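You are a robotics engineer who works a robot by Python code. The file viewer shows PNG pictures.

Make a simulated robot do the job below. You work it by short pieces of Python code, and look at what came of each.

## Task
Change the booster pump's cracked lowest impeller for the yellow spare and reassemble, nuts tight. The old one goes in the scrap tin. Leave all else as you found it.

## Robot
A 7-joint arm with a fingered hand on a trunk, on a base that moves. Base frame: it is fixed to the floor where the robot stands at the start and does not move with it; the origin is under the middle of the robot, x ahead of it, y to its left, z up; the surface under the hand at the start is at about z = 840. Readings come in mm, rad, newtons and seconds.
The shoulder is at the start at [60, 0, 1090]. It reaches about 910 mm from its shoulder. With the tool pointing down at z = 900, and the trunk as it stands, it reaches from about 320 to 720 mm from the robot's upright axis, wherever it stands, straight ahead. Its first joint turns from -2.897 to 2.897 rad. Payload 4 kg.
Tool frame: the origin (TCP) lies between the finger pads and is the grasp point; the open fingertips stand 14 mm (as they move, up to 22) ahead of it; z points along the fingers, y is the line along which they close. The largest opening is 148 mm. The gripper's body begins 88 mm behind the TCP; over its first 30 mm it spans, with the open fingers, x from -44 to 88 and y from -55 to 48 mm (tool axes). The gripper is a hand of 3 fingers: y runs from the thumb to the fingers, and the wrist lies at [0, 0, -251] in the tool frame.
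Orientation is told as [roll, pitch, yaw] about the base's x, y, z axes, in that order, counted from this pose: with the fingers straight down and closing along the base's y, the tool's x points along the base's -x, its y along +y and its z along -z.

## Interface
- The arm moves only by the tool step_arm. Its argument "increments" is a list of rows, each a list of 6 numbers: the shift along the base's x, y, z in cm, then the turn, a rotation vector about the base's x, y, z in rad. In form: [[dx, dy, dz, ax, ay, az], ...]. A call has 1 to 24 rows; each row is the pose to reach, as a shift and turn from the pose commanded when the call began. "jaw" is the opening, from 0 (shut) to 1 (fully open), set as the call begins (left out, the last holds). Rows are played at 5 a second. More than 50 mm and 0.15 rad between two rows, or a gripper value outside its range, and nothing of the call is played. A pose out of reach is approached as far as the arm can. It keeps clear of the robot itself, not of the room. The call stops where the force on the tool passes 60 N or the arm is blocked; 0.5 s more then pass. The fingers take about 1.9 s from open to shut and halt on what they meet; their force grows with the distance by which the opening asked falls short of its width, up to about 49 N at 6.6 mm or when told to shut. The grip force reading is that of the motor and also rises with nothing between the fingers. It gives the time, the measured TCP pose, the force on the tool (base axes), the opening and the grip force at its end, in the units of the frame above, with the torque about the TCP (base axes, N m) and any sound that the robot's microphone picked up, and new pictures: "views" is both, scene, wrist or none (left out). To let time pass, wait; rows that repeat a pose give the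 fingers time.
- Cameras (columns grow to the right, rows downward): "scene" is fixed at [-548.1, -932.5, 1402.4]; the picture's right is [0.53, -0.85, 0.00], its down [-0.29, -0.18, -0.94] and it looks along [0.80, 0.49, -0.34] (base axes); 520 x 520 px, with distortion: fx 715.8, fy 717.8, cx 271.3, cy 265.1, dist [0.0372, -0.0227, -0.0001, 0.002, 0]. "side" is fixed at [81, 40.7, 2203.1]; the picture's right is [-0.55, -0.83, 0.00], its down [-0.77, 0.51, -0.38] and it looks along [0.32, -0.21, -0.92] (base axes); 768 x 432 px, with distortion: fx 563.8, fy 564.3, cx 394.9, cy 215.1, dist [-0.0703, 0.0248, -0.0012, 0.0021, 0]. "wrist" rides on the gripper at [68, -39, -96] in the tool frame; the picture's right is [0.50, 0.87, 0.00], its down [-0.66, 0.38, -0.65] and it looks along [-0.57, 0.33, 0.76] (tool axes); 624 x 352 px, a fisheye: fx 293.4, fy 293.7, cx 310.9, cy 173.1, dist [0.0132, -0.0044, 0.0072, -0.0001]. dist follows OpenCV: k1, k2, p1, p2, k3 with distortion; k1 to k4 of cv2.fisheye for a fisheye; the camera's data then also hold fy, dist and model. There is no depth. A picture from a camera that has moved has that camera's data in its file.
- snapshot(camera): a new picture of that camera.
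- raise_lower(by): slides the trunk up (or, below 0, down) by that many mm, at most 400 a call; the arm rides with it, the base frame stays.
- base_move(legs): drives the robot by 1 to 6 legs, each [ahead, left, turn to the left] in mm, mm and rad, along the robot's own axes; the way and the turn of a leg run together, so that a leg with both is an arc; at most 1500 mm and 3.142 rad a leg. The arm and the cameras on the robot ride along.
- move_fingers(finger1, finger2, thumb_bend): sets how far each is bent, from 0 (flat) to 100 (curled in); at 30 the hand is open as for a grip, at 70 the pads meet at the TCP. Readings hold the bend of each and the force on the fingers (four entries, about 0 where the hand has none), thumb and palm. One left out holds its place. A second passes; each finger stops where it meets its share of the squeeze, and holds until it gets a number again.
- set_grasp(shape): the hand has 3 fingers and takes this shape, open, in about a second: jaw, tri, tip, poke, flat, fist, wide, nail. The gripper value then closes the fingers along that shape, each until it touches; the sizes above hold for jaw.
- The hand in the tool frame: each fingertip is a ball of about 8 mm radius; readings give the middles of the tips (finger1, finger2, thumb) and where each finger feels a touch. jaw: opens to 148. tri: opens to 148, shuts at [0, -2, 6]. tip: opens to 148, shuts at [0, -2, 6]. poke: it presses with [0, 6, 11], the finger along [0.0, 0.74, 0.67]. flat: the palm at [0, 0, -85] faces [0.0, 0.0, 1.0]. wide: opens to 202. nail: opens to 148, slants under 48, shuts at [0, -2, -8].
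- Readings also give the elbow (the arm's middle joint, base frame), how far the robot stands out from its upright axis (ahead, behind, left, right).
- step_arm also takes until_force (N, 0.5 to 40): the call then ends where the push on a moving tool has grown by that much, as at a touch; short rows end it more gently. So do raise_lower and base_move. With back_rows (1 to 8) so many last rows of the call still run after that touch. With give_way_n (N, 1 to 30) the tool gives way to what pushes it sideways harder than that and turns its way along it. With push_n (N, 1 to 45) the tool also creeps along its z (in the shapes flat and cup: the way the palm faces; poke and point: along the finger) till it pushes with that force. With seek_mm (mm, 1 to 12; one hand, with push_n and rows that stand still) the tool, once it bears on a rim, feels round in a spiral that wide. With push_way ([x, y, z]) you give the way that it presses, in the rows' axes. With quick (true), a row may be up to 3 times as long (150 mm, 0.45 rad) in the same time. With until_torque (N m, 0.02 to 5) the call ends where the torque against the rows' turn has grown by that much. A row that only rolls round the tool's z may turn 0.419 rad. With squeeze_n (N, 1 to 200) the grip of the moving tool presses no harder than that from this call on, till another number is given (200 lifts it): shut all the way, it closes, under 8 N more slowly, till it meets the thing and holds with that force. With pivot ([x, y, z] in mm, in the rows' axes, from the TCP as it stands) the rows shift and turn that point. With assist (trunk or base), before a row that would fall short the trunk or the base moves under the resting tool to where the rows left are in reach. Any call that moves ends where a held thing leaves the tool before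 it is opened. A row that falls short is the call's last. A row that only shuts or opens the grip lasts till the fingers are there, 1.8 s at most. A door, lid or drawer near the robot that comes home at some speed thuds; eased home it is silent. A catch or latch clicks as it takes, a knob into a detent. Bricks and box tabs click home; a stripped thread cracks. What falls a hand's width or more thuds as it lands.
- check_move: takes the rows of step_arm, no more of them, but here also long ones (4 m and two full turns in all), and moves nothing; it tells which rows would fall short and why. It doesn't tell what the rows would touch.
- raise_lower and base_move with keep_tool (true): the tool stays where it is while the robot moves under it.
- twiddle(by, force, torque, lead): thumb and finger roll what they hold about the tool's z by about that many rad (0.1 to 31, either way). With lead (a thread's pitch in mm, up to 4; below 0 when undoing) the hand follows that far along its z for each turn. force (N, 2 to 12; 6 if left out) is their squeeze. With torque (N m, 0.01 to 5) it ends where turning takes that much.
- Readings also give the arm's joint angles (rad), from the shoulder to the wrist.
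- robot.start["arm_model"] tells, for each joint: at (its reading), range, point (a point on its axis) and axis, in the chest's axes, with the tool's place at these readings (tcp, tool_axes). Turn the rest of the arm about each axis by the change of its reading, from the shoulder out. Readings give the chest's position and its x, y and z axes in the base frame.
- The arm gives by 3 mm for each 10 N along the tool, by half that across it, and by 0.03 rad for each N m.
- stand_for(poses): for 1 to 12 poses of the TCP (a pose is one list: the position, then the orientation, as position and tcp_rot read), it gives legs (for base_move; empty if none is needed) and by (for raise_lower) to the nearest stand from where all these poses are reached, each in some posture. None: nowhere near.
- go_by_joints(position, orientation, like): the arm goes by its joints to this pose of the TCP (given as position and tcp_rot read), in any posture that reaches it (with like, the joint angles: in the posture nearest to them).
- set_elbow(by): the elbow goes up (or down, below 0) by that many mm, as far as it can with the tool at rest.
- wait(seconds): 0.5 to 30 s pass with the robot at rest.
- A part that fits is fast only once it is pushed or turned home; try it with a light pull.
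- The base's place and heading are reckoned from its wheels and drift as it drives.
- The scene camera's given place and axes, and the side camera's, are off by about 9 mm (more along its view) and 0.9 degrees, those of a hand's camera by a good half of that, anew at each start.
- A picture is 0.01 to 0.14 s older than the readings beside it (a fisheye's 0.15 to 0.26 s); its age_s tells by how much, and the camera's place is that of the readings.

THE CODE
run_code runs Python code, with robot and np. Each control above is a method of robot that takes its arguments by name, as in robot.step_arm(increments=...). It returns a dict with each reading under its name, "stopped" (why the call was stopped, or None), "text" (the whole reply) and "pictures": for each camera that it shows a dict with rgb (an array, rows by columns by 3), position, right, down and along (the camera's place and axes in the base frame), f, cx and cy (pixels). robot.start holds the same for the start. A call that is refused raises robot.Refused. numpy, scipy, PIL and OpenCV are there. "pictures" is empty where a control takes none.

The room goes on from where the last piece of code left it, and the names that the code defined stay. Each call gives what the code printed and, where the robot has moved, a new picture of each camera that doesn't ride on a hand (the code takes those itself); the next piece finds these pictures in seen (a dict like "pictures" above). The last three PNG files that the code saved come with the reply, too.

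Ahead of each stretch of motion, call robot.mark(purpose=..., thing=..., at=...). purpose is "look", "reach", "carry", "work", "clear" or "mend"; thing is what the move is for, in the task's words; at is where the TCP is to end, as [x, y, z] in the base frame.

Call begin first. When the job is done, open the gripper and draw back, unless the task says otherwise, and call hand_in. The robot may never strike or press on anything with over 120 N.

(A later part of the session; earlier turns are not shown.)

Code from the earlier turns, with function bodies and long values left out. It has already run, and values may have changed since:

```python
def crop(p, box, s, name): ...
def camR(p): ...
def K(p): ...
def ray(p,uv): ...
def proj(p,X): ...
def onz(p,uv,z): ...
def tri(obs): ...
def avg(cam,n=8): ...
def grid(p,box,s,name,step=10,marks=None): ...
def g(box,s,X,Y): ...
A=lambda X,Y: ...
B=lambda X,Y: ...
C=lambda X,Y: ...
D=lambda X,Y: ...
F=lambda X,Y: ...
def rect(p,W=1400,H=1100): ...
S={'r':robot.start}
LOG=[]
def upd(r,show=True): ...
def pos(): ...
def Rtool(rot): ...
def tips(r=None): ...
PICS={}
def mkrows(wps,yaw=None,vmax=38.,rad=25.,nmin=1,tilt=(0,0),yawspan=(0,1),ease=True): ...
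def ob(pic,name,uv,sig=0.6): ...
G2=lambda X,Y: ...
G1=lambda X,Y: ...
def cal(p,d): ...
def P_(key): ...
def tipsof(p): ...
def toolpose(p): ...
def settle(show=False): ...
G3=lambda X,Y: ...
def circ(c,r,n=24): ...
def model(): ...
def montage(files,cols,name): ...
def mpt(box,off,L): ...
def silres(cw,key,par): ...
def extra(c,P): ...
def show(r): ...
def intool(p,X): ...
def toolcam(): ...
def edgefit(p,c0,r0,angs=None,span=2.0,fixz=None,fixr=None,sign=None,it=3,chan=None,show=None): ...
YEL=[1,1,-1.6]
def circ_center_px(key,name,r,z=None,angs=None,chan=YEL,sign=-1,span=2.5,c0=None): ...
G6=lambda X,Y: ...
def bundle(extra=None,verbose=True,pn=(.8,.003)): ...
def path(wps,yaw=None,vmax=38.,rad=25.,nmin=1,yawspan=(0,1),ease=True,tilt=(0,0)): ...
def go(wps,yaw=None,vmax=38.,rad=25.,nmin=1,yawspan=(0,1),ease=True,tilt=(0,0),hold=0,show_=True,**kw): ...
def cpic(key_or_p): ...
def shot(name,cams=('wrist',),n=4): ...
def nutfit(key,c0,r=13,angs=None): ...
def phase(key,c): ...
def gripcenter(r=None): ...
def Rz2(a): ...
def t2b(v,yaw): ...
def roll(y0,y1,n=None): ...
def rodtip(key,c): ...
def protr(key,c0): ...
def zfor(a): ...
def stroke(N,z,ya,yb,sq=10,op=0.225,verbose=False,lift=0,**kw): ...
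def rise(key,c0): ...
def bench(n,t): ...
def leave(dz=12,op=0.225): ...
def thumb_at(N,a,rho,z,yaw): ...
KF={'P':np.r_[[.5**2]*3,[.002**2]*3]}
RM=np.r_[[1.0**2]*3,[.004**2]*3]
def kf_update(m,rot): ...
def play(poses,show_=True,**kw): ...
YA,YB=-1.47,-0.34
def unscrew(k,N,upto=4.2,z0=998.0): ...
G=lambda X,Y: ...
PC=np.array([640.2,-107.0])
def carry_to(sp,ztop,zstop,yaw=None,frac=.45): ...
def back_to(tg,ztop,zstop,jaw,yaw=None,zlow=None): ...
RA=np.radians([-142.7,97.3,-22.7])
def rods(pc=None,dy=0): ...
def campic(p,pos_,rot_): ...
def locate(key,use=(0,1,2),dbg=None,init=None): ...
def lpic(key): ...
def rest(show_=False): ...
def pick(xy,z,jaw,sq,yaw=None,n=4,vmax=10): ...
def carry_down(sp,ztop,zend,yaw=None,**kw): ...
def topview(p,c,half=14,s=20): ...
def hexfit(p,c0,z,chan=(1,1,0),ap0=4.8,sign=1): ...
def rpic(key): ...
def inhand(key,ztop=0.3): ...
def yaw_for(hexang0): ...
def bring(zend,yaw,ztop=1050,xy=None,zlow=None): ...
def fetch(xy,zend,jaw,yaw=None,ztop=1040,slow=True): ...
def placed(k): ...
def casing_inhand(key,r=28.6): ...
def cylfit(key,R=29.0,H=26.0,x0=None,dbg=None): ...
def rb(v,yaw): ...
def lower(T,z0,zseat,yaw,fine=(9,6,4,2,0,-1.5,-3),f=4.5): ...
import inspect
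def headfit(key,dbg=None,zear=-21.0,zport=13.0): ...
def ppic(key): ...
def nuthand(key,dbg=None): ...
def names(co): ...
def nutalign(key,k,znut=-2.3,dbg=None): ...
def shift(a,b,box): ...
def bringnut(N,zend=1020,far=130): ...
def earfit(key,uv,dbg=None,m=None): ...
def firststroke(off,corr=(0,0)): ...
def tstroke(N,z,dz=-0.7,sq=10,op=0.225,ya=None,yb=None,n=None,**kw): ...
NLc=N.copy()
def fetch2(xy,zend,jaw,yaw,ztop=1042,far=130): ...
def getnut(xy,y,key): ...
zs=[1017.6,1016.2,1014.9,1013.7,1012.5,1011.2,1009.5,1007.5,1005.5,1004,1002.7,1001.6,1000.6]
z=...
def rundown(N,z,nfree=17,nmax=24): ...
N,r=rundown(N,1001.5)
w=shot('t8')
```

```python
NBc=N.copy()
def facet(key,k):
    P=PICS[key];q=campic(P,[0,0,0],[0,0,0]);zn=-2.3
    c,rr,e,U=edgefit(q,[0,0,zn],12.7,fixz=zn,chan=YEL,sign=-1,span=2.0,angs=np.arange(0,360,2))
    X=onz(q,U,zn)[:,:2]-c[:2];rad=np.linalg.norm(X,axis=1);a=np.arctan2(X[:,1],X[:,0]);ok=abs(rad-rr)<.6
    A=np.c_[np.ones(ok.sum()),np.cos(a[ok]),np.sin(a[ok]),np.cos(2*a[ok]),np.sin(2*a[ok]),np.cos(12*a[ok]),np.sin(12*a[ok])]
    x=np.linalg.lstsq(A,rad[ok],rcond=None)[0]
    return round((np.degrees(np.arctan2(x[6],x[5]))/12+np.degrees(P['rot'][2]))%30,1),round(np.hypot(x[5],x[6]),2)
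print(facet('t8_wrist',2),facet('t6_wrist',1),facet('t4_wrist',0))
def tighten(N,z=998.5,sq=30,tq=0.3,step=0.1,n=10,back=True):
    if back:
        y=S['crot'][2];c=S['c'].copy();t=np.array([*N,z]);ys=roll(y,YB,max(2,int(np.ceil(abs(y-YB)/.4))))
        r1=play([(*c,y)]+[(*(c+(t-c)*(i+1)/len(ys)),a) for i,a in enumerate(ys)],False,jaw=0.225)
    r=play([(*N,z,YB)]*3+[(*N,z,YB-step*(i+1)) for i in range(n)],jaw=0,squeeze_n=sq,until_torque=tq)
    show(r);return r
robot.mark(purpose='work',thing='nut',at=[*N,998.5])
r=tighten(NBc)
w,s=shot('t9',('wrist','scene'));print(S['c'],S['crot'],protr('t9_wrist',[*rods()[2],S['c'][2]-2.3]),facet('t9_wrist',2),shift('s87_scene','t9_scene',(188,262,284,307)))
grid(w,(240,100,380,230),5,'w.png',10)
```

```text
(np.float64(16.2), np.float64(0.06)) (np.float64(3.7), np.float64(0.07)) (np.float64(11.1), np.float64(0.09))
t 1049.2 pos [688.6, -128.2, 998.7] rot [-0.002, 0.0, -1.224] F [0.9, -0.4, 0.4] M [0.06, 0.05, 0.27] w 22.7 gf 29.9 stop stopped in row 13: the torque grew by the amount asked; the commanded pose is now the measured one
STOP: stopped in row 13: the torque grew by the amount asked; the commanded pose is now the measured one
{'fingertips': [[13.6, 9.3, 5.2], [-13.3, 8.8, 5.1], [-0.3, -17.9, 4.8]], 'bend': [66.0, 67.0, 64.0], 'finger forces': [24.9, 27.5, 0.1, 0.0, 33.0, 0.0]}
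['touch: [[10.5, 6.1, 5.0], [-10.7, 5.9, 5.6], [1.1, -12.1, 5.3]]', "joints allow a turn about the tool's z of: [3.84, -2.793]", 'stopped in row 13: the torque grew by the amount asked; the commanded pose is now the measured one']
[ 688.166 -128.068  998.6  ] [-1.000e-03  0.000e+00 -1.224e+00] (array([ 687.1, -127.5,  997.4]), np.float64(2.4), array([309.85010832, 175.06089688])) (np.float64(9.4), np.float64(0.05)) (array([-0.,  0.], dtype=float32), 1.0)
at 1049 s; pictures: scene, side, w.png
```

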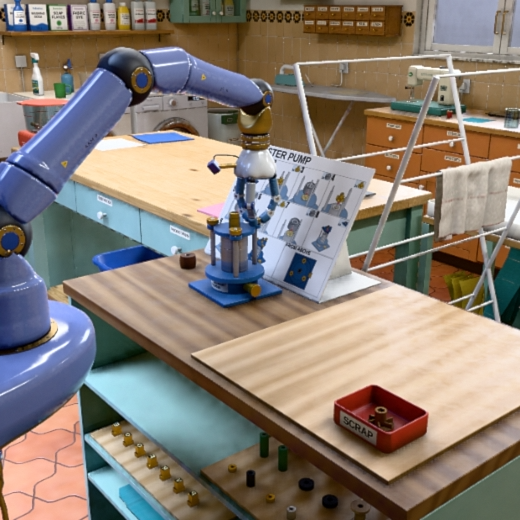

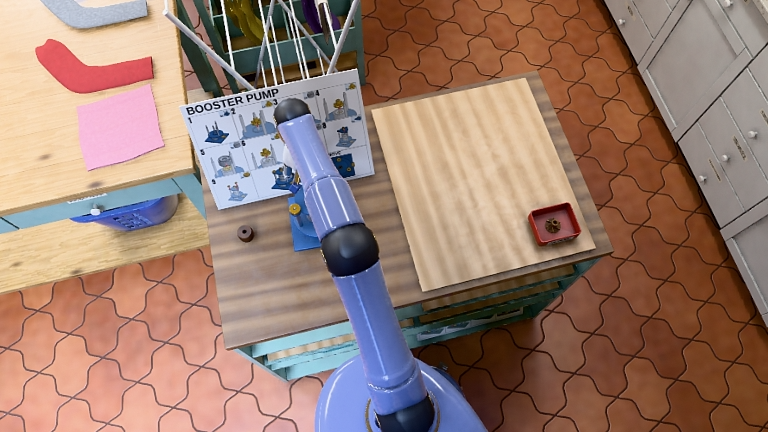

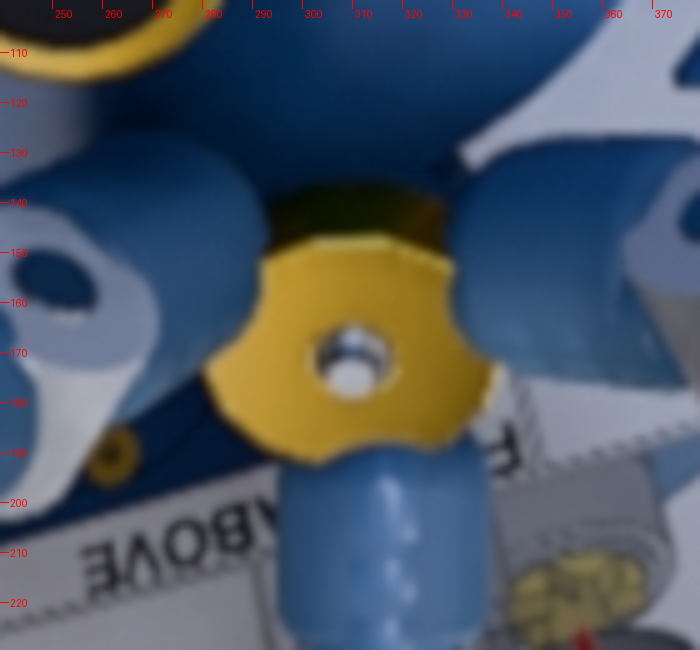

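```python
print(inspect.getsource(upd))
i0=None
for i,l in enumerate(LOG):
    poses,kw=l[0],l[1]
    if kw.get('jaw',None)==0 and 990<poses[0][2]<1006 and abs(poses[-1][3]-poses[0][3])>0.05 or 'until_torque' in kw:
        print(i,np.round(poses[0][:3],1),round(poses[0][3],2),'->',round(l[3][2],2),len(poses),{k:v for k,v in kw.items() if k!='jaw'},(l[4] or '')[:30])
```

```text
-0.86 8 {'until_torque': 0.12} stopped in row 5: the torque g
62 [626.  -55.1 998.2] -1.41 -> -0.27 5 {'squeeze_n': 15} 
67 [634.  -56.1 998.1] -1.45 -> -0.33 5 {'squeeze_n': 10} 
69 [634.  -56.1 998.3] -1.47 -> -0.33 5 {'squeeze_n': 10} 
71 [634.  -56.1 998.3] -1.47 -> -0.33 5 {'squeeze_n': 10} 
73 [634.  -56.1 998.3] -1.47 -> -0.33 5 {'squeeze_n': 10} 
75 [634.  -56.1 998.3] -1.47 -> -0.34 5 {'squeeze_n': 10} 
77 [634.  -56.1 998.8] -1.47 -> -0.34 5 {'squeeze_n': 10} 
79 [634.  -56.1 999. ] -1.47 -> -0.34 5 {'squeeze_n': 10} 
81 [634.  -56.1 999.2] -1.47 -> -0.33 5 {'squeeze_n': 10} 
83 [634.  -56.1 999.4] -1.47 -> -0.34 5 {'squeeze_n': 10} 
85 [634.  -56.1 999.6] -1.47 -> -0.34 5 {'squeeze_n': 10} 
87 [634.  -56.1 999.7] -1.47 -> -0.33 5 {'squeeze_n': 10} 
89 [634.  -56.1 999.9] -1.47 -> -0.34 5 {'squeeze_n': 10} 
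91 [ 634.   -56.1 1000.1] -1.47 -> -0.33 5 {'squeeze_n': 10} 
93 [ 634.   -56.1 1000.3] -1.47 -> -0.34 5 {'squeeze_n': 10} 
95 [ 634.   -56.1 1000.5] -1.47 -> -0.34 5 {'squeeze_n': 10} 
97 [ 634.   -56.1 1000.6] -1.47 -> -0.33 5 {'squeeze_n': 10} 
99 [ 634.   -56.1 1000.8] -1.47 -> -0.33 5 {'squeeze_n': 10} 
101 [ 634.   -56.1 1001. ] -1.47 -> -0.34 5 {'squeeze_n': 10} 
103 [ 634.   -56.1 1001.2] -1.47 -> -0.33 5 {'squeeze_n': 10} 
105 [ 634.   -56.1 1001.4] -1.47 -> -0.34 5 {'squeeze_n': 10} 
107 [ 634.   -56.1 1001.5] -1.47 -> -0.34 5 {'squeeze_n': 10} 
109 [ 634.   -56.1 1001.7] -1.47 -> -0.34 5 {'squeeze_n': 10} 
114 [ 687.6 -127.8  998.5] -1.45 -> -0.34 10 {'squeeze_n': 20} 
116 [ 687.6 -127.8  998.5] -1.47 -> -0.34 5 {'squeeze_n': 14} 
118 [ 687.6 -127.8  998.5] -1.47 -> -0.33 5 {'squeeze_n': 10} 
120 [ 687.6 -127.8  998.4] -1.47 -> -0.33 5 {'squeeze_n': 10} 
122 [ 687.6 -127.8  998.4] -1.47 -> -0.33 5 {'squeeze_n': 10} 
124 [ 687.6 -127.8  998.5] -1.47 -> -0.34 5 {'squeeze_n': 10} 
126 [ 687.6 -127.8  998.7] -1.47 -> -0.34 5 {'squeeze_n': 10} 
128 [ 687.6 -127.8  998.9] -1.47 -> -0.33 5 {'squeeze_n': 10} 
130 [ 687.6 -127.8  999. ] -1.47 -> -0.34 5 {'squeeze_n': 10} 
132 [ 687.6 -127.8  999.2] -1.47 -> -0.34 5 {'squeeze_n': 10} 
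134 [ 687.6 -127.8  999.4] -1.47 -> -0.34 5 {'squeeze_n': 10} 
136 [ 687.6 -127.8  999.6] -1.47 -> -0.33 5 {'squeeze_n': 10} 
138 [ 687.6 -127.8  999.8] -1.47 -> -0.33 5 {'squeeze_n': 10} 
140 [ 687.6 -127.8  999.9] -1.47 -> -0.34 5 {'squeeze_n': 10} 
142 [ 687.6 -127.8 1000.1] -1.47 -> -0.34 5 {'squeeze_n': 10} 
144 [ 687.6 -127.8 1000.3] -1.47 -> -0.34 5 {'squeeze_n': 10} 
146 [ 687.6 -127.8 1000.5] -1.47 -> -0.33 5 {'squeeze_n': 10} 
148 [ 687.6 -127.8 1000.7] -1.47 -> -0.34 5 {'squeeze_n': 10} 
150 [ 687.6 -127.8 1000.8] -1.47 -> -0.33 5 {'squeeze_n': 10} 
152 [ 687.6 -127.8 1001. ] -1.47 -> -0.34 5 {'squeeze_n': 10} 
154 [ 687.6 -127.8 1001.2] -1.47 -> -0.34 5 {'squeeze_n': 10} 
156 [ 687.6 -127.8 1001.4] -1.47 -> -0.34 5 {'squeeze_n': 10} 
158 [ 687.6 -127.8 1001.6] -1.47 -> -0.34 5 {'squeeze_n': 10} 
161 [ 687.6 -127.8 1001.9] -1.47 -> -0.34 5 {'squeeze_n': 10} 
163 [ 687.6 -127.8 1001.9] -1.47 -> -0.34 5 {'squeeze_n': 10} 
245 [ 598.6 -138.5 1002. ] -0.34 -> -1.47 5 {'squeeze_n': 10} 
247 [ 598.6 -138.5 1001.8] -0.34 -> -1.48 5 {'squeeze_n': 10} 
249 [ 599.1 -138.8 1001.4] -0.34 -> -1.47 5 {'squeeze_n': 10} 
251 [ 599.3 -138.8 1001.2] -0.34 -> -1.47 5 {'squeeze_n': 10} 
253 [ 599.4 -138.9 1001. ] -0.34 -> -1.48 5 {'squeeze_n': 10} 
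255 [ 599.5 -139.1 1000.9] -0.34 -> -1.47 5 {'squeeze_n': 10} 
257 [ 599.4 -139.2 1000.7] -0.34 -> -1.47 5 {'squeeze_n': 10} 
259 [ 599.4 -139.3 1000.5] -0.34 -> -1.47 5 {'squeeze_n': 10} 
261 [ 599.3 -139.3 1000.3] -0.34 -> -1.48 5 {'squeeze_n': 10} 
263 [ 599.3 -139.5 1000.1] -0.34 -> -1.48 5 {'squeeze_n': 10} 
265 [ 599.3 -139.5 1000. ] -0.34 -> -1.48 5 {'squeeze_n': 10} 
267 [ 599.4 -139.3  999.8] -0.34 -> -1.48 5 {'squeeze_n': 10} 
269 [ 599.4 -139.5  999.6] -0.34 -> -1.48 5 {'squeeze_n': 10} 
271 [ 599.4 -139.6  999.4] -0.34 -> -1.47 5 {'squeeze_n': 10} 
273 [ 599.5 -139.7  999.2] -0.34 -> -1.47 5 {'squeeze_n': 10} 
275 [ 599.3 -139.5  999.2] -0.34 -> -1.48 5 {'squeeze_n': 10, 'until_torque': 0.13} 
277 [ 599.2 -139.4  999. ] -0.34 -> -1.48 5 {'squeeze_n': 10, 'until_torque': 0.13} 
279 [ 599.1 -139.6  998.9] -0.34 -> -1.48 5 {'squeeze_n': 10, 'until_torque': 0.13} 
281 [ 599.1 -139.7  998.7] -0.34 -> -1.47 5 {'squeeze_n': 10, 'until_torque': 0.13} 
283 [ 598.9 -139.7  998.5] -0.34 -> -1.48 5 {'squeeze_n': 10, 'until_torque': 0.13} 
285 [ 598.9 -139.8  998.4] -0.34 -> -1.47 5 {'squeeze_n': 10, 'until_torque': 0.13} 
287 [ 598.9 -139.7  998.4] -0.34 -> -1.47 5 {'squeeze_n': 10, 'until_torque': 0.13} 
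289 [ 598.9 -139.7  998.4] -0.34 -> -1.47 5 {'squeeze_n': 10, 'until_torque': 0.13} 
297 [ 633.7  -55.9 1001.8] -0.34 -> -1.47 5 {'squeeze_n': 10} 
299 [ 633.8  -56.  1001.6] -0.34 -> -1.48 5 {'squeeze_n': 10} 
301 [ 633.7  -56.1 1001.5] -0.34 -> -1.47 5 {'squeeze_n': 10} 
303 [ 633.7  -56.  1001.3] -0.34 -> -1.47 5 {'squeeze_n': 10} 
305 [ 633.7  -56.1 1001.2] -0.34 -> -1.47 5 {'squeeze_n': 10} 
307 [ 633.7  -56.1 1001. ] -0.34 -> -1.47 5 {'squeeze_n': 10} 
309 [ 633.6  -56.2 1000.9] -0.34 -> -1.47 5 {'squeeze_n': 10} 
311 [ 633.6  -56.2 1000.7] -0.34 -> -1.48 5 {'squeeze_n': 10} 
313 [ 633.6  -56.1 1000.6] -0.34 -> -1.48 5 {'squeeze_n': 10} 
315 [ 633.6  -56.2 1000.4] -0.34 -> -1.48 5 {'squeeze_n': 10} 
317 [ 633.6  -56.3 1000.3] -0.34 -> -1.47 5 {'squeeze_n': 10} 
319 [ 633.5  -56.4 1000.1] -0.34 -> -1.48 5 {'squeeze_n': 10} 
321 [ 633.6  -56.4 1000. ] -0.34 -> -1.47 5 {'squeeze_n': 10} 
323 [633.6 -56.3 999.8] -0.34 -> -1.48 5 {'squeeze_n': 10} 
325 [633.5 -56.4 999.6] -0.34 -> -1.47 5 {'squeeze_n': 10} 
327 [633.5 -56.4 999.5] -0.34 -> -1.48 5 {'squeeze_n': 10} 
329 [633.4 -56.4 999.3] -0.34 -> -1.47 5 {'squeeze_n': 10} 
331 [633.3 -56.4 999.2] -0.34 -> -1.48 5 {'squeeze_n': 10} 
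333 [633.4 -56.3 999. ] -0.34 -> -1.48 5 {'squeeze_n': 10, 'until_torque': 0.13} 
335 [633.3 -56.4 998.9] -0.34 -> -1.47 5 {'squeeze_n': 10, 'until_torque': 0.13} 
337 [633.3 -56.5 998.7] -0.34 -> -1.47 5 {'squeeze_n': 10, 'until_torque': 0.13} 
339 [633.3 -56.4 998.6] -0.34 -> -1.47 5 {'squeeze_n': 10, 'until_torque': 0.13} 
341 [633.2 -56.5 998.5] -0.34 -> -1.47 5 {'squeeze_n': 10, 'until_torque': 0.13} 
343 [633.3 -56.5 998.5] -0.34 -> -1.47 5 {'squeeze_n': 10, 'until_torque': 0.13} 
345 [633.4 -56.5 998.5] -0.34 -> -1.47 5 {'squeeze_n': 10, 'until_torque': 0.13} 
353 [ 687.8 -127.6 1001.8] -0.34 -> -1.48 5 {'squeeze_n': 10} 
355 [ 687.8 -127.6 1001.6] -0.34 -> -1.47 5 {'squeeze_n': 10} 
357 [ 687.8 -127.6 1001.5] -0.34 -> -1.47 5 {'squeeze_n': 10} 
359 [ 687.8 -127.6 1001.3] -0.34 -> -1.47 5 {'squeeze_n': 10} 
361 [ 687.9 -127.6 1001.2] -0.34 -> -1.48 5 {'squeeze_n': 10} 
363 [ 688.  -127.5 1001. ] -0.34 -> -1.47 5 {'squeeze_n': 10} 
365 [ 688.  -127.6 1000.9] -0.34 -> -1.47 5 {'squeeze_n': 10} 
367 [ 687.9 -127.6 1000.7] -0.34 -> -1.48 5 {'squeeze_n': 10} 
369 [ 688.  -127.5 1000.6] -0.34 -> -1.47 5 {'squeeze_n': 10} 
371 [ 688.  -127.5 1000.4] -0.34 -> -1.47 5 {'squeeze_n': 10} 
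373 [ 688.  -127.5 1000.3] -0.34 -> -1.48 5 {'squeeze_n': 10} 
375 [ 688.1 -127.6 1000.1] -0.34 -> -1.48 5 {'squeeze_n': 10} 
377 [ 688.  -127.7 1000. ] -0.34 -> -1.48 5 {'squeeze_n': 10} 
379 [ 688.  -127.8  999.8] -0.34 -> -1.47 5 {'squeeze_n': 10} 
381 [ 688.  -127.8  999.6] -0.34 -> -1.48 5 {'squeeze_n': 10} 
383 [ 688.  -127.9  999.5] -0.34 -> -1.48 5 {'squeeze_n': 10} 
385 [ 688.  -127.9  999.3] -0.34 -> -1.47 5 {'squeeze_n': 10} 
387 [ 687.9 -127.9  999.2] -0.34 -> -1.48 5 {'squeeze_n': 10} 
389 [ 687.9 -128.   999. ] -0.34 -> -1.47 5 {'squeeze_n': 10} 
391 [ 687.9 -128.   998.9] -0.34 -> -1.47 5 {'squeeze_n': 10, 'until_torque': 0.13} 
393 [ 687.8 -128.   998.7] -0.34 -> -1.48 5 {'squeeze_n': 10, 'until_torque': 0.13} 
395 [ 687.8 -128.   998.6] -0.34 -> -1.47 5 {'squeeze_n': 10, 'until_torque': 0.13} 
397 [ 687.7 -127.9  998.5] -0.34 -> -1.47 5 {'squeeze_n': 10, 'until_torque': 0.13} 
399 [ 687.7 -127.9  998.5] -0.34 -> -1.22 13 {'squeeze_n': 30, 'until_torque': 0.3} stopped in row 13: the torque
at 1049 s; pictures: none, as the robot has not moved
```

```python
c=S['c'].copy();y0=S['crot'][2]
r=play([(*c,a) for a in np.linspace(y0,YA,5)[1:]],jaw=0,squeeze_n=36,until_torque=0.14)
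show(r)
w,s=shot('t10',('wrist','scene'));print(S['c'],S['crot'],protr('t10_wrist',[*rods()[2],S['c'][2]-2.3]),facet('t10_wrist',2),shift('s87_scene','t10_scene',(188,262,284,307)))
grid(w,(260,120,360,220),6,'a.png',10);grid(PICS['t9_wrist'],(260,120,360,220),6,'b.png',10);montage(['b.png','a.png'],2,'m.png')
```

```text
t 1050.6 pos [688.6, -128.5, 998.7] rot [-0.005, 0.001, -1.395] F [0.3, -0.9, -0.2] M [0.01, 0.02, 0.36] w 22.5 gf 36.2 stop stopped in row 4: the torque grew by the amount asked; the commanded pose is now the measured one
STOP: stopped in row 4: the torque grew by the amount asked; the commanded pose is now the measured one
{'fingertips': [[13.8, 9.1, 3.7], [-11.8, 8.7, 3.3], [-0.2, -17.1, 5.2]], 'bend': [66.0, 67.0, 64.0], 'finger forces': [30.4, 31.6, 0.0, 0.0, 39.6, 0.1]}
['touch: [[9.9, 6.1, 4.5], [-9.9, 6.6, 3.5], [1.1, -12.8, 4.7]]', "joints allow a turn about the tool's z of: [3.665, -2.967]", 'stopped in row 4: the torque grew by the amount asked; the commanded pose is now the measured one']
[ 688.383 -128.284  998.65 ] [-2.500e-03  5.000e-04 -1.395e+00] (array([ 687.3, -127.9,  997. ]), np.float64(2.6), array([309.49964556, 174.83581443])) (np.float64(4.2), np.float64(0.01)) (array([0.02, 0.01], dtype=float32), 1.0)
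at 1051 s; pictures: scene, side, m.png
```

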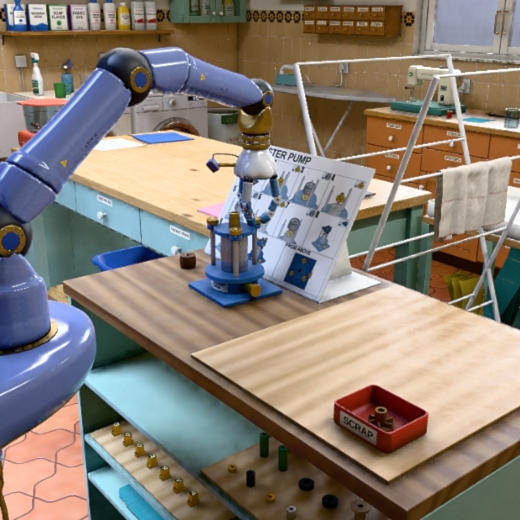

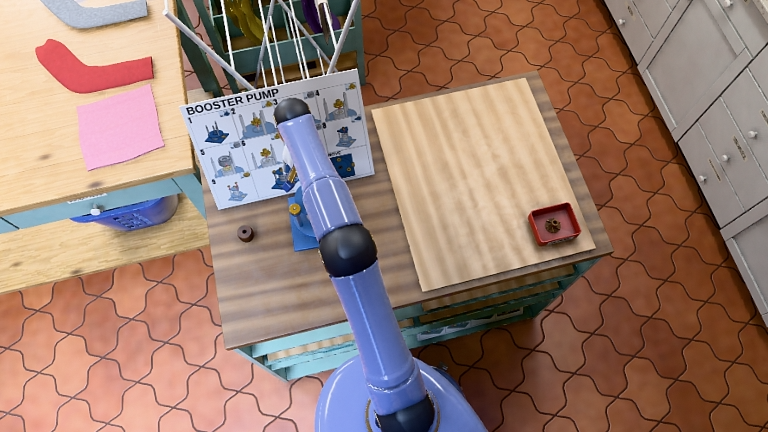

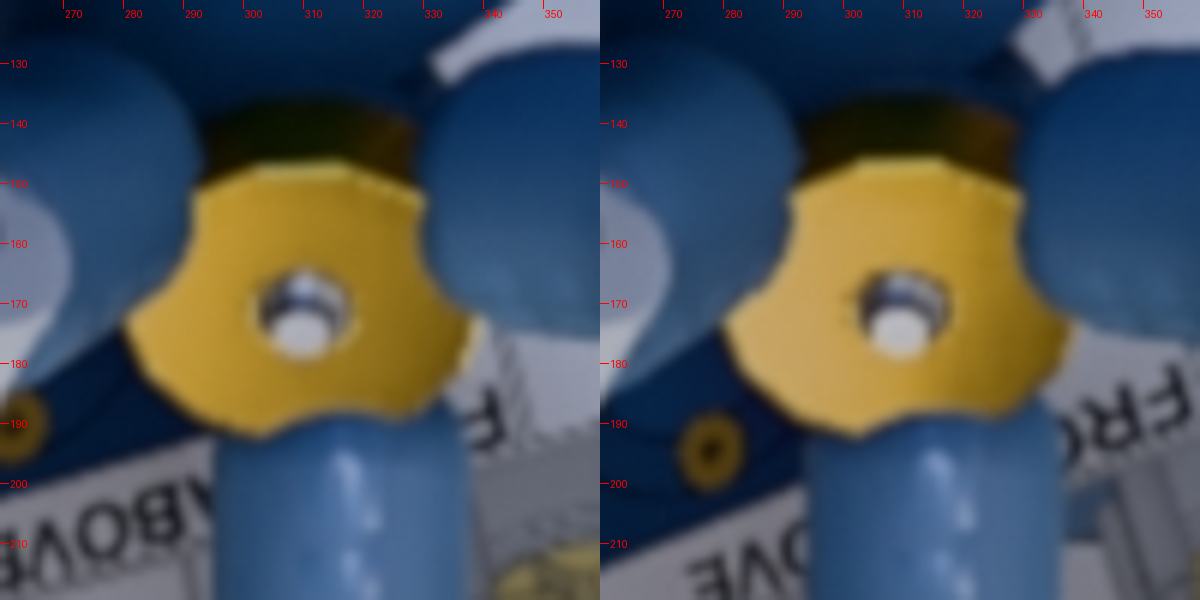

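```python
def hop(N,z=998.5,ztop=1040):
    c=S['c'].copy();y=S['crot'][2]
    q=path([[*c[:2],ztop],[*N,ztop],[*N,z+8]],yaw=YB,rad=[14,14],yawspan=(.2,.8),vmax=20)
    return play([(*c,y)]*2+q+[(*N,z+4,YB),(*N,z+1.5,YB),(*N,z,YB)],jaw=0.235)
robot.mark(purpose='reach',thing='nut',at=[*NLc,998.5])
r=hop(NLc)
if r['stopped'] is None and np.linalg.norm(r['force'])<4:
    robot.mark(purpose='work',thing='nut',at=[*NLc,998.5])
    r=tighten(NLc,sq=36,tq=0.39,step=0.094,n=12,back=False)
w,s=shot('t11',('wrist','scene'));print(S['c'],S['crot'],protr('t11_wrist',[*rods()[1],S['c'][2]-2.3]),shift('s87_scene','t11_scene',(188,262,284,307)))
grid(w,(240,100,380,230),5,'w.png',10)
```

```text
t 1055.2 pos [632.6, -55.6, 998.1] rot [0.0, 0.002, -0.349] F [-0.8, -0.8, 3.2] M [-0.15, 0.02, -0.02] w 34.1 gf 0.1 stop None
t 1057.9 pos [634.6, -56.0, 1002.6] rot [0.002, -0.01, -0.608] F [2.9, -1.9, 9.7] M [-0.03, -0.19, -0.05] w 0.0 gf 31.6 stop stopped in row 7: the held thing left the tool; the commanded pose is now the measured one
STOP: stopped in row 7: the held thing left the tool; the commanded pose is now the measured one
{'fingertips': [[-9.9, 6.6, -1.7], [-11.8, -6.0, 6.9], [0.3, 0.6, 2.7]], 'bend': [76.0, 70.0, 82.0], 'finger forces': [15.6, 0.1, 0.0, 0.1, 0.0, 0.0]}
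['touch: [[-12.8, 7.0, 3.6], -, -]', "joints allow a turn about the tool's z of: [4.712, -2.618]", 'stopped in row 7: the held thing left the tool; the commanded pose is now the measured one']
[ 633.978  -56.227 1000.55 ] [ 0.001 -0.005 -0.608] (array([632. , -56.1, 997.5]), np.float64(2.3), array([309.32515501, 170.56984047])) (array([ 1.14, -2.68], dtype=float32), 0.902)
at 1059 s; pictures: scene, side, w.png
```

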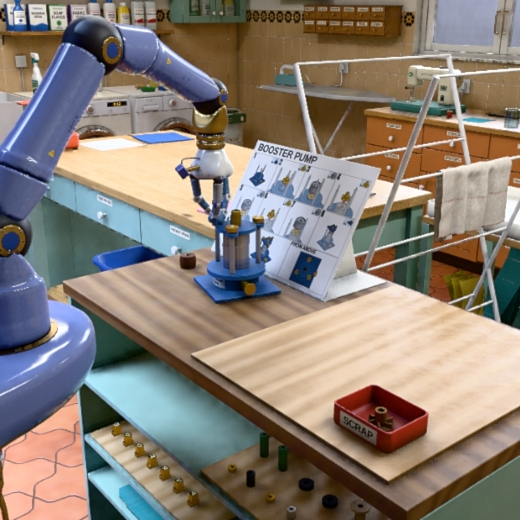

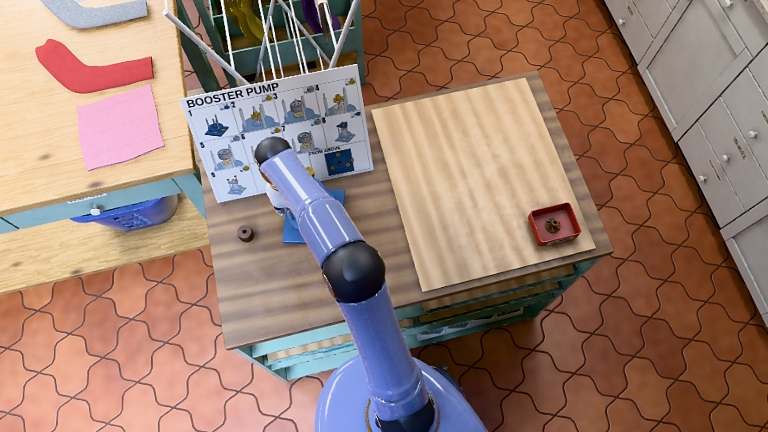

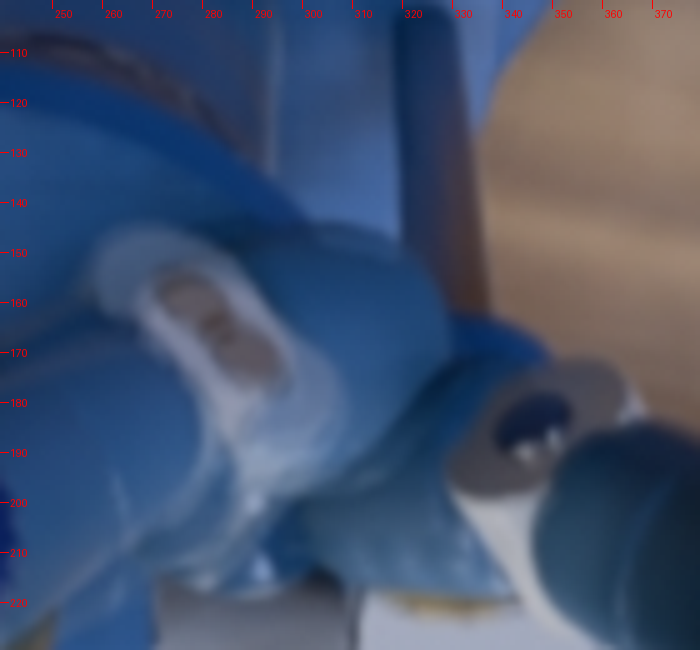

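```python
w,s,d=shot('s90',('wrist','scene','side'))
grid(PICS['t10_scene'],(170,130,400,330),3.5,'a.png',20);grid(s,(170,130,400,330),3.5,'b.png',20);montage(['a.png','b.png'],2,'m.png')
grid(PICS['s0_side'],(170,60,400,270),3.5,'a.png',20);grid(d,(170,60,400,270),3.5,'b.png',20);montage(['a.png','b.png'],2,'m2.png')
grid(w,(0,0,624,352),2,'w.png',50)
print(S['r']['text'])
```

```text
t: 1057.9
position: [634.6, -56.0, 1002.6]
tcp_rot: [0.002, -0.01, -0.608]
force: [2.9, -1.9, 9.7]
moment: [-0.03, -0.19, -0.05]
grip_width: 0.0
grasp_force: 31.6
shape: tip
bend: [76.0, 70.0, 82.0]
finger forces: [15.6, 0.1, 0.0, 0.1, 0.0, 0.0]
fingertips: [[-9.9, 6.6, -1.7], [-11.8, -6.0, 6.9], [0.3, 0.6, 2.7]]
touch: [[-12.8, 7.0, 3.6], -, -]
joint angles: [0.201, 0.546, 0.175, 1.473, -0.105, 1.122, -0.967]
elbow: [323.8, -48.8, 1359.8]
joints allow a turn about the tool's z of: [4.712, -2.618]
trunk travel left (down, up): [-524.0, 66.0]
robot x, y, heading: [66.4, -14.7, 0.003]
stands out: [623.0, 326.0, 322.0, 276.0]
chest position: [61.2, -14.6, 1088.7]
chest axes: [[1.0, -0.0004, 0.0003], [0.0004, 1.0, -0.0001], [-0.0003, 0.0001, 1.0]]
stopped in row 7: the held thing left the tool; the commanded pose is now the measured one
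at 1062 s; pictures: m.png, m2.png, w.png
```

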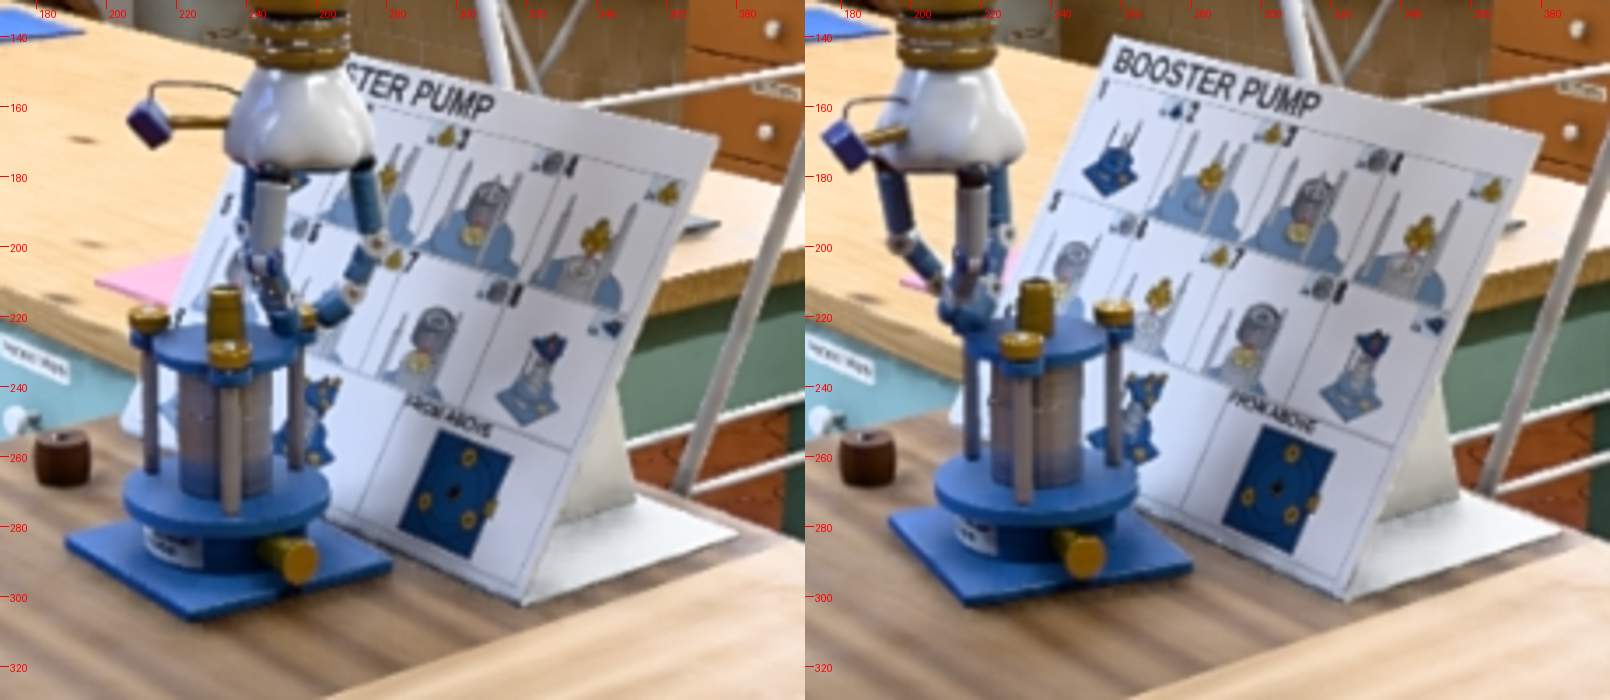

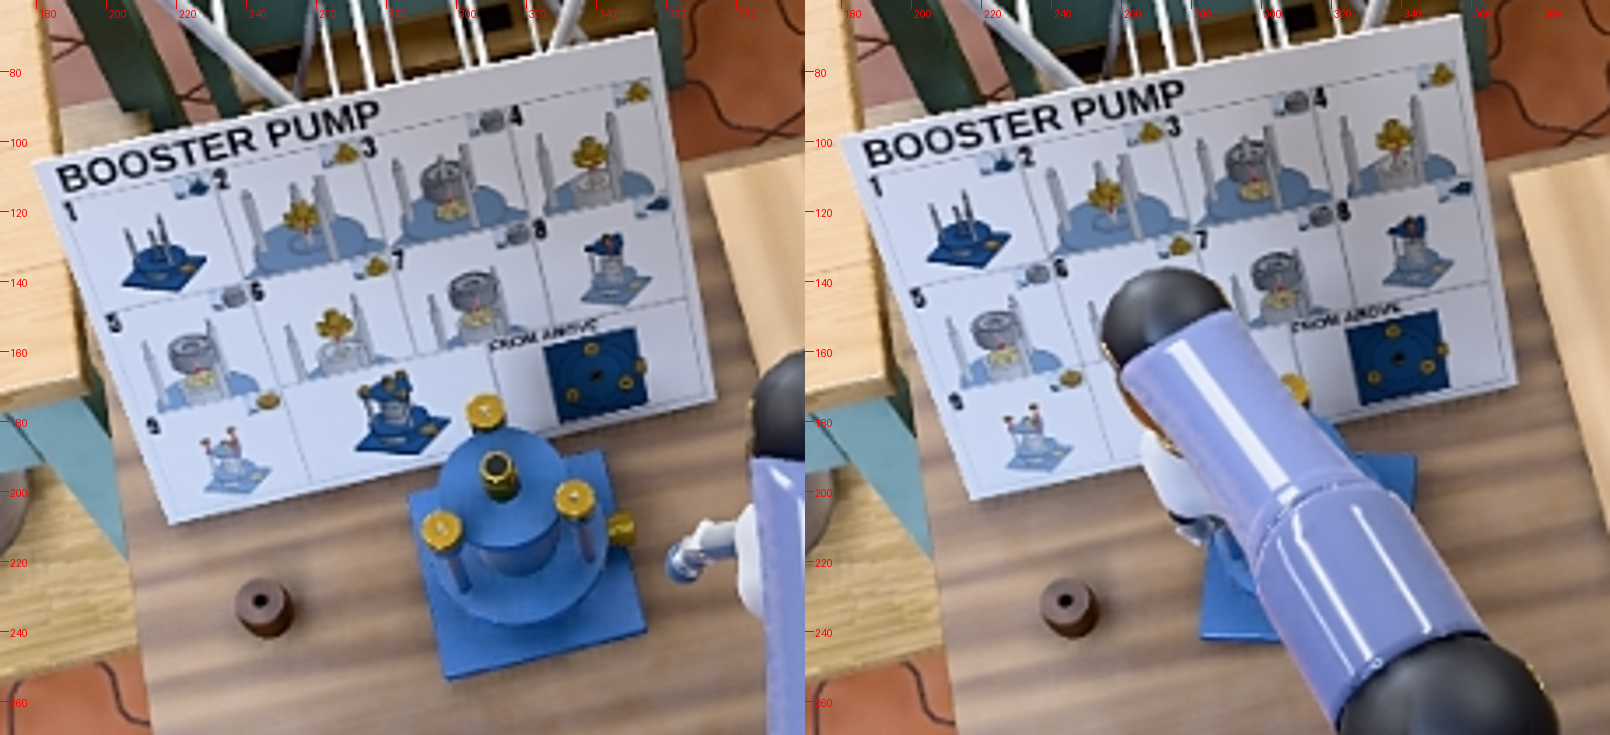

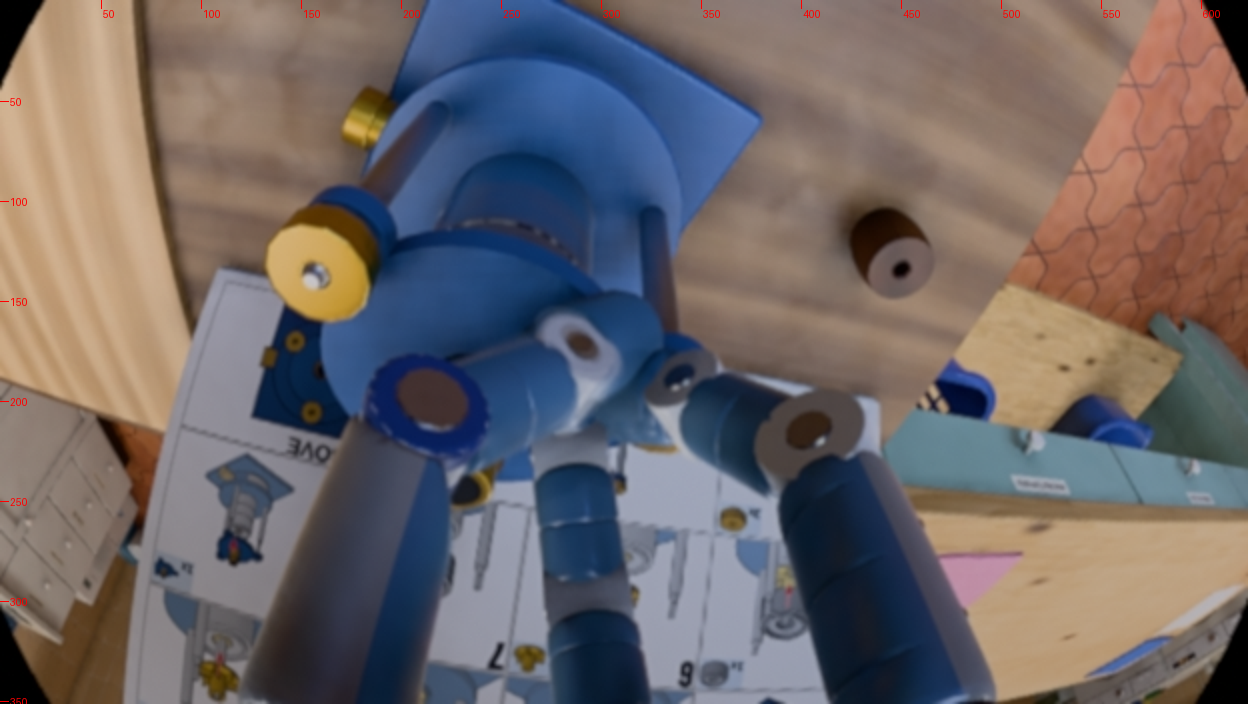

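```python
c=S['c'].copy();y=S['crot'][2];c[:2]=[634.3,-56.1];S['c']=np.array([634.3,-56.1,1002.3])
robot.mark(purpose='mend',thing='nut',at=[*c[:2],1034])
r=play([(*c[:2],z,y) for z in (1005,1010,1017,1025,1031,1034)],squeeze_n=3)
show(r)
r=play([(*c[:2],1034,y)],jaw=0.225);show(r)
rest(True)
w,s,d=shot('s91',('wrist','scene','side'))
w['m']=(0.6*w['c']+w['tcp']+np.array(S['r']['position']))/2.6
grid(w,(100,0,480,300),3,'w.png',20)
grid(s,(170,130,400,330),4,'a.png',20)
```

```text
t 1064.3 pos [631.3, -54.3, 1030.0] rot [-0.004, -0.004, -0.606] F [0.6, 0.9, 0.0] M [-0.02, 0.0, -0.01] w 0.0 gf 3.1 stop None
{'fingertips': [[-11.3, 5.9, -2.3], [-9.1, -10.6, 3.5], [0.0, -0.2, 4.4]], 'bend': [77.0, 72.0, 70.0], 'finger forces': [0.0, 0.0, 0.1, 0.0, 0.1, 0.1]}
["joints allow a turn about the tool's z of: [4.712, -2.618]"]
t 1065.1 pos [633.6, -56.2, 1030.5] rot [-0.001, 0.006, -0.608] F [-0.2, 0.3, 0.0] M [0.03, 0.01, 0.01] w 28.7 gf 0.1 stop None
{'fingertips': [[15.8, 14.9, 5.8], [-20.9, 6.0, 5.8], [-0.3, -22.4, 5.9]], 'bend': [63.0, 63.0, 62.0], 'finger forces': [0.0, 0.0, 0.0, 0.1, 0.1, 0.1]}
["joints allow a turn about the tool's z of: [4.712, -2.618]"]
t 1065.6 pos [633.6, -56.3, 1030.6] rot [0.001, 0.006, -0.608] F [-0.2, -0.4, 0.2] M [0.0, 0.0, 0.0] w 34.0 gf 0.1 stop None
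at 1066 s; pictures: scene, side, w.png, a.png
```

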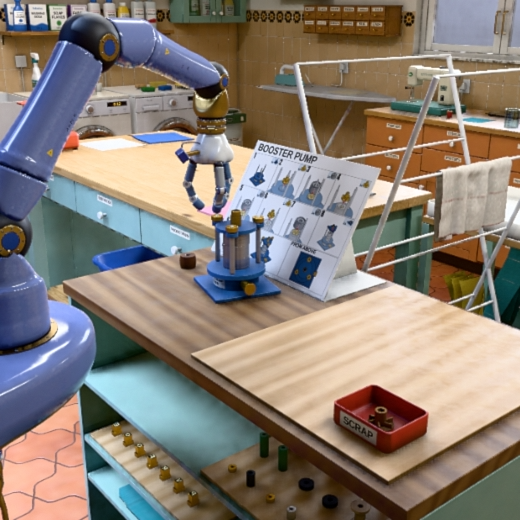

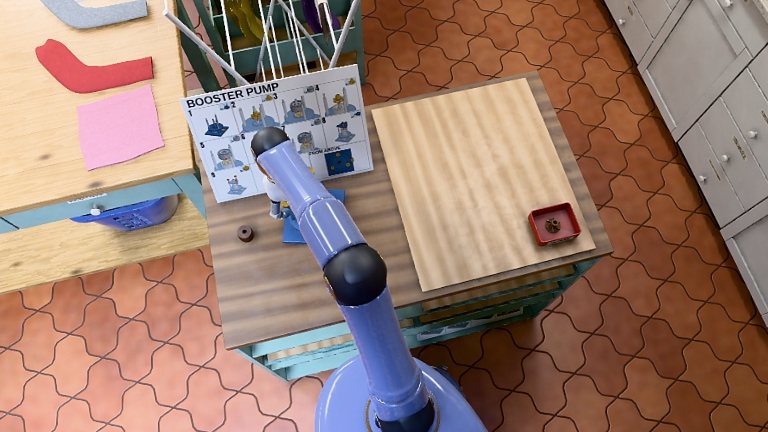

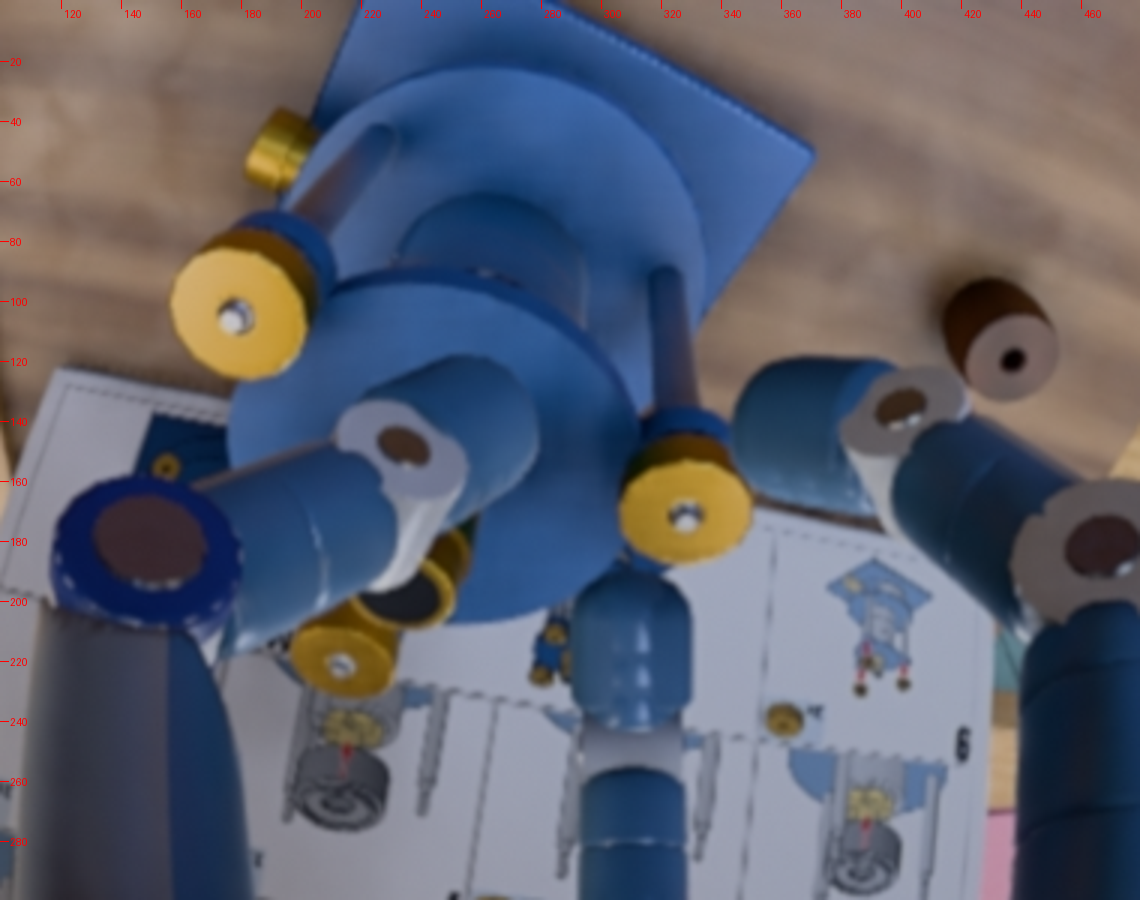

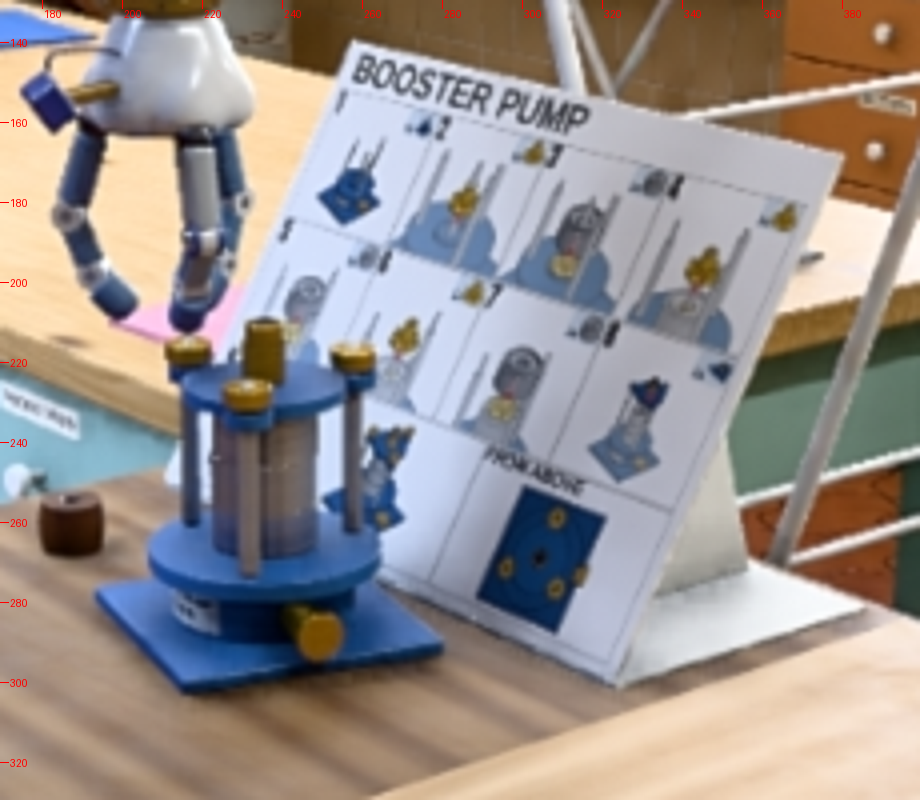

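```python
w=PICS['s91_wrist'];m=(w['tcp']+2*np.array(S['r']['position']))/3;print(w['tcp'],w['rot'],S['r']['tcp_rot'])
S['c']=m.copy();S['crot']=(np.array(S['r']['tcp_rot'])+w['rot'])/2*[1,1,1];KF['P']=RM*.7
w['c']=m.copy();w['crot']=S['crot'].copy();w['m']=m.copy()
p=rpic('s91_wrist');NU=[];UU=[]
for uv,angs in (((178.5,104),None),((328,170),None),((214,219),np.arange(-130,60,6))):
    X=onz(p,np.array([uv],float),995.9)[0]
    c,rr,e,U=edgefit(p,X,12.7,fixz=995.9,chan=YEL,sign=-1,span=2,angs=angs,fixr=None if angs is None else 12.6);print(np.round(c,2),round(rr,2),round(e,2));NU.append(c[:2]);UU.append(U)
TP=onz(p,np.array([[177.5,106.3],[328.3,172.2],[212.8,221.3]]),998.1)[:,:2];print(TP)
NU=np.array(NU)
for A in (NU,TP):
    cen=A.mean(0);print(cen,np.linalg.norm(A-cen,axis=1),np.degrees(np.arctan2(*(A-cen).T[::-1])))
grid(w,(140,60,380,250),4,'w.png',20,marks=np.vstack(UU))
print(PICS['s0_side'].keys())
```

```text
[ 633.52096523  -56.08373232 1030.65715809] [-3.45319215e-04  3.92808903e-03 -6.09515065e-01] [0.001, 0.006, -0.608]
[ 610.02 -122.22  995.9 ] 12.74 0.08
[661.19 -48.26 995.9 ] 12.78 0.16
[ 699.52 -129.62  995.9 ] 12.6 0.24
[[ 609.69356945 -121.74031139]
 [ 660.22499063  -48.2595514 ]
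 [ 697.37242306 -129.07693321]]
[ 656.91291511 -100.03105191] [51.87349228 51.94932878 51.8741223 ] [-154.67807694   85.27435307  -34.77441988]
[655.76366105 -99.69226533] [51.07415858 51.62584163 50.93866688] [-154.42533615   85.04251029  -35.23025304]
dict_keys(['position', 'right', 'down', 'along', 'f', 'cx', 'cy', 'fy', 'dist', 'model', 'age_s', 'rgb', 'tcp', 'rot', 'tips'])
at 1066 s; pictures: w.png
```

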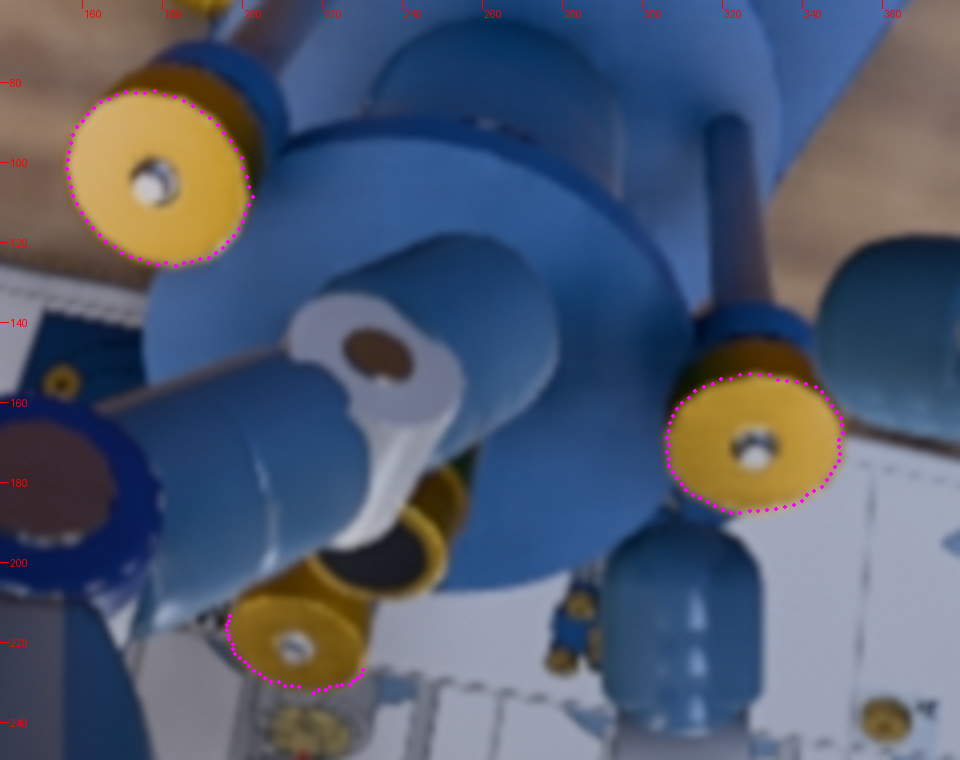

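```python
PC0=PC.copy();RA0=RA.copy()
PC=np.array([656.6,-100.1]);RA=RA0-np.radians(12.0);YB=-0.34-0.209;YA=-1.47-0.209
print(rods())
N=rods()[1]-[0.3,0.1]
robot.mark(purpose='reach',thing='nut',at=[*N,998.8])
q=path([[*N,1033],[*N,1012]],yaw=YB,rad=10,vmax=10,yawspan=(0,.6))
r=play(q+[(*N,z,YB) for z in (1008,1005,1003)],until_force=5)
rest(True)
w=shot('s92');w['m']=(0.6*w['c']+w['tcp']+np.array(S['r']['position']))/2.6
p=rpic('s92_wrist');c,rr,e,U=edgefit(p,[*N,995.9],12.7,fixz=995.9,chan=YEL,sign=-1,span=2.5);print(np.round(c,2),round(rr,2),round(e,2),w['m'],S['c'],gripcenter())
grid(w,(220,90,400,250),5,'w.png',10,marks=U)
```

```text
[[ 609.85893218 -122.19440154]
 [ 660.8362209   -48.5738471 ]
 [ 699.10484692 -129.53175136]]
t 1068.4 pos [659.9, -47.5, 1004.8] rot [-0.005, 0.001, -0.555] F [0.1, 0.1, 0.0] M [-0.02, -0.01, -0.01] w 34.0 gf 0.0 stop None
t 1069.0 pos [659.8, -47.5, 1005.0] rot [-0.005, 0.001, -0.555] F [0.0, 1.2, -0.3] M [-0.02, 0.02, 0.02] w 34.0 gf 0.2 stop None
[661.9  -48.27 995.9 ] 12.77 0.09 [ 659.87204609  -47.97607651 1004.60118828] [ 660.13571109  -47.98873641 1004.10892664] (array([-0.44438494, -0.07916161]), np.float64(24.029479997215933))
at 1069 s; pictures: scene, side, w.png
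```

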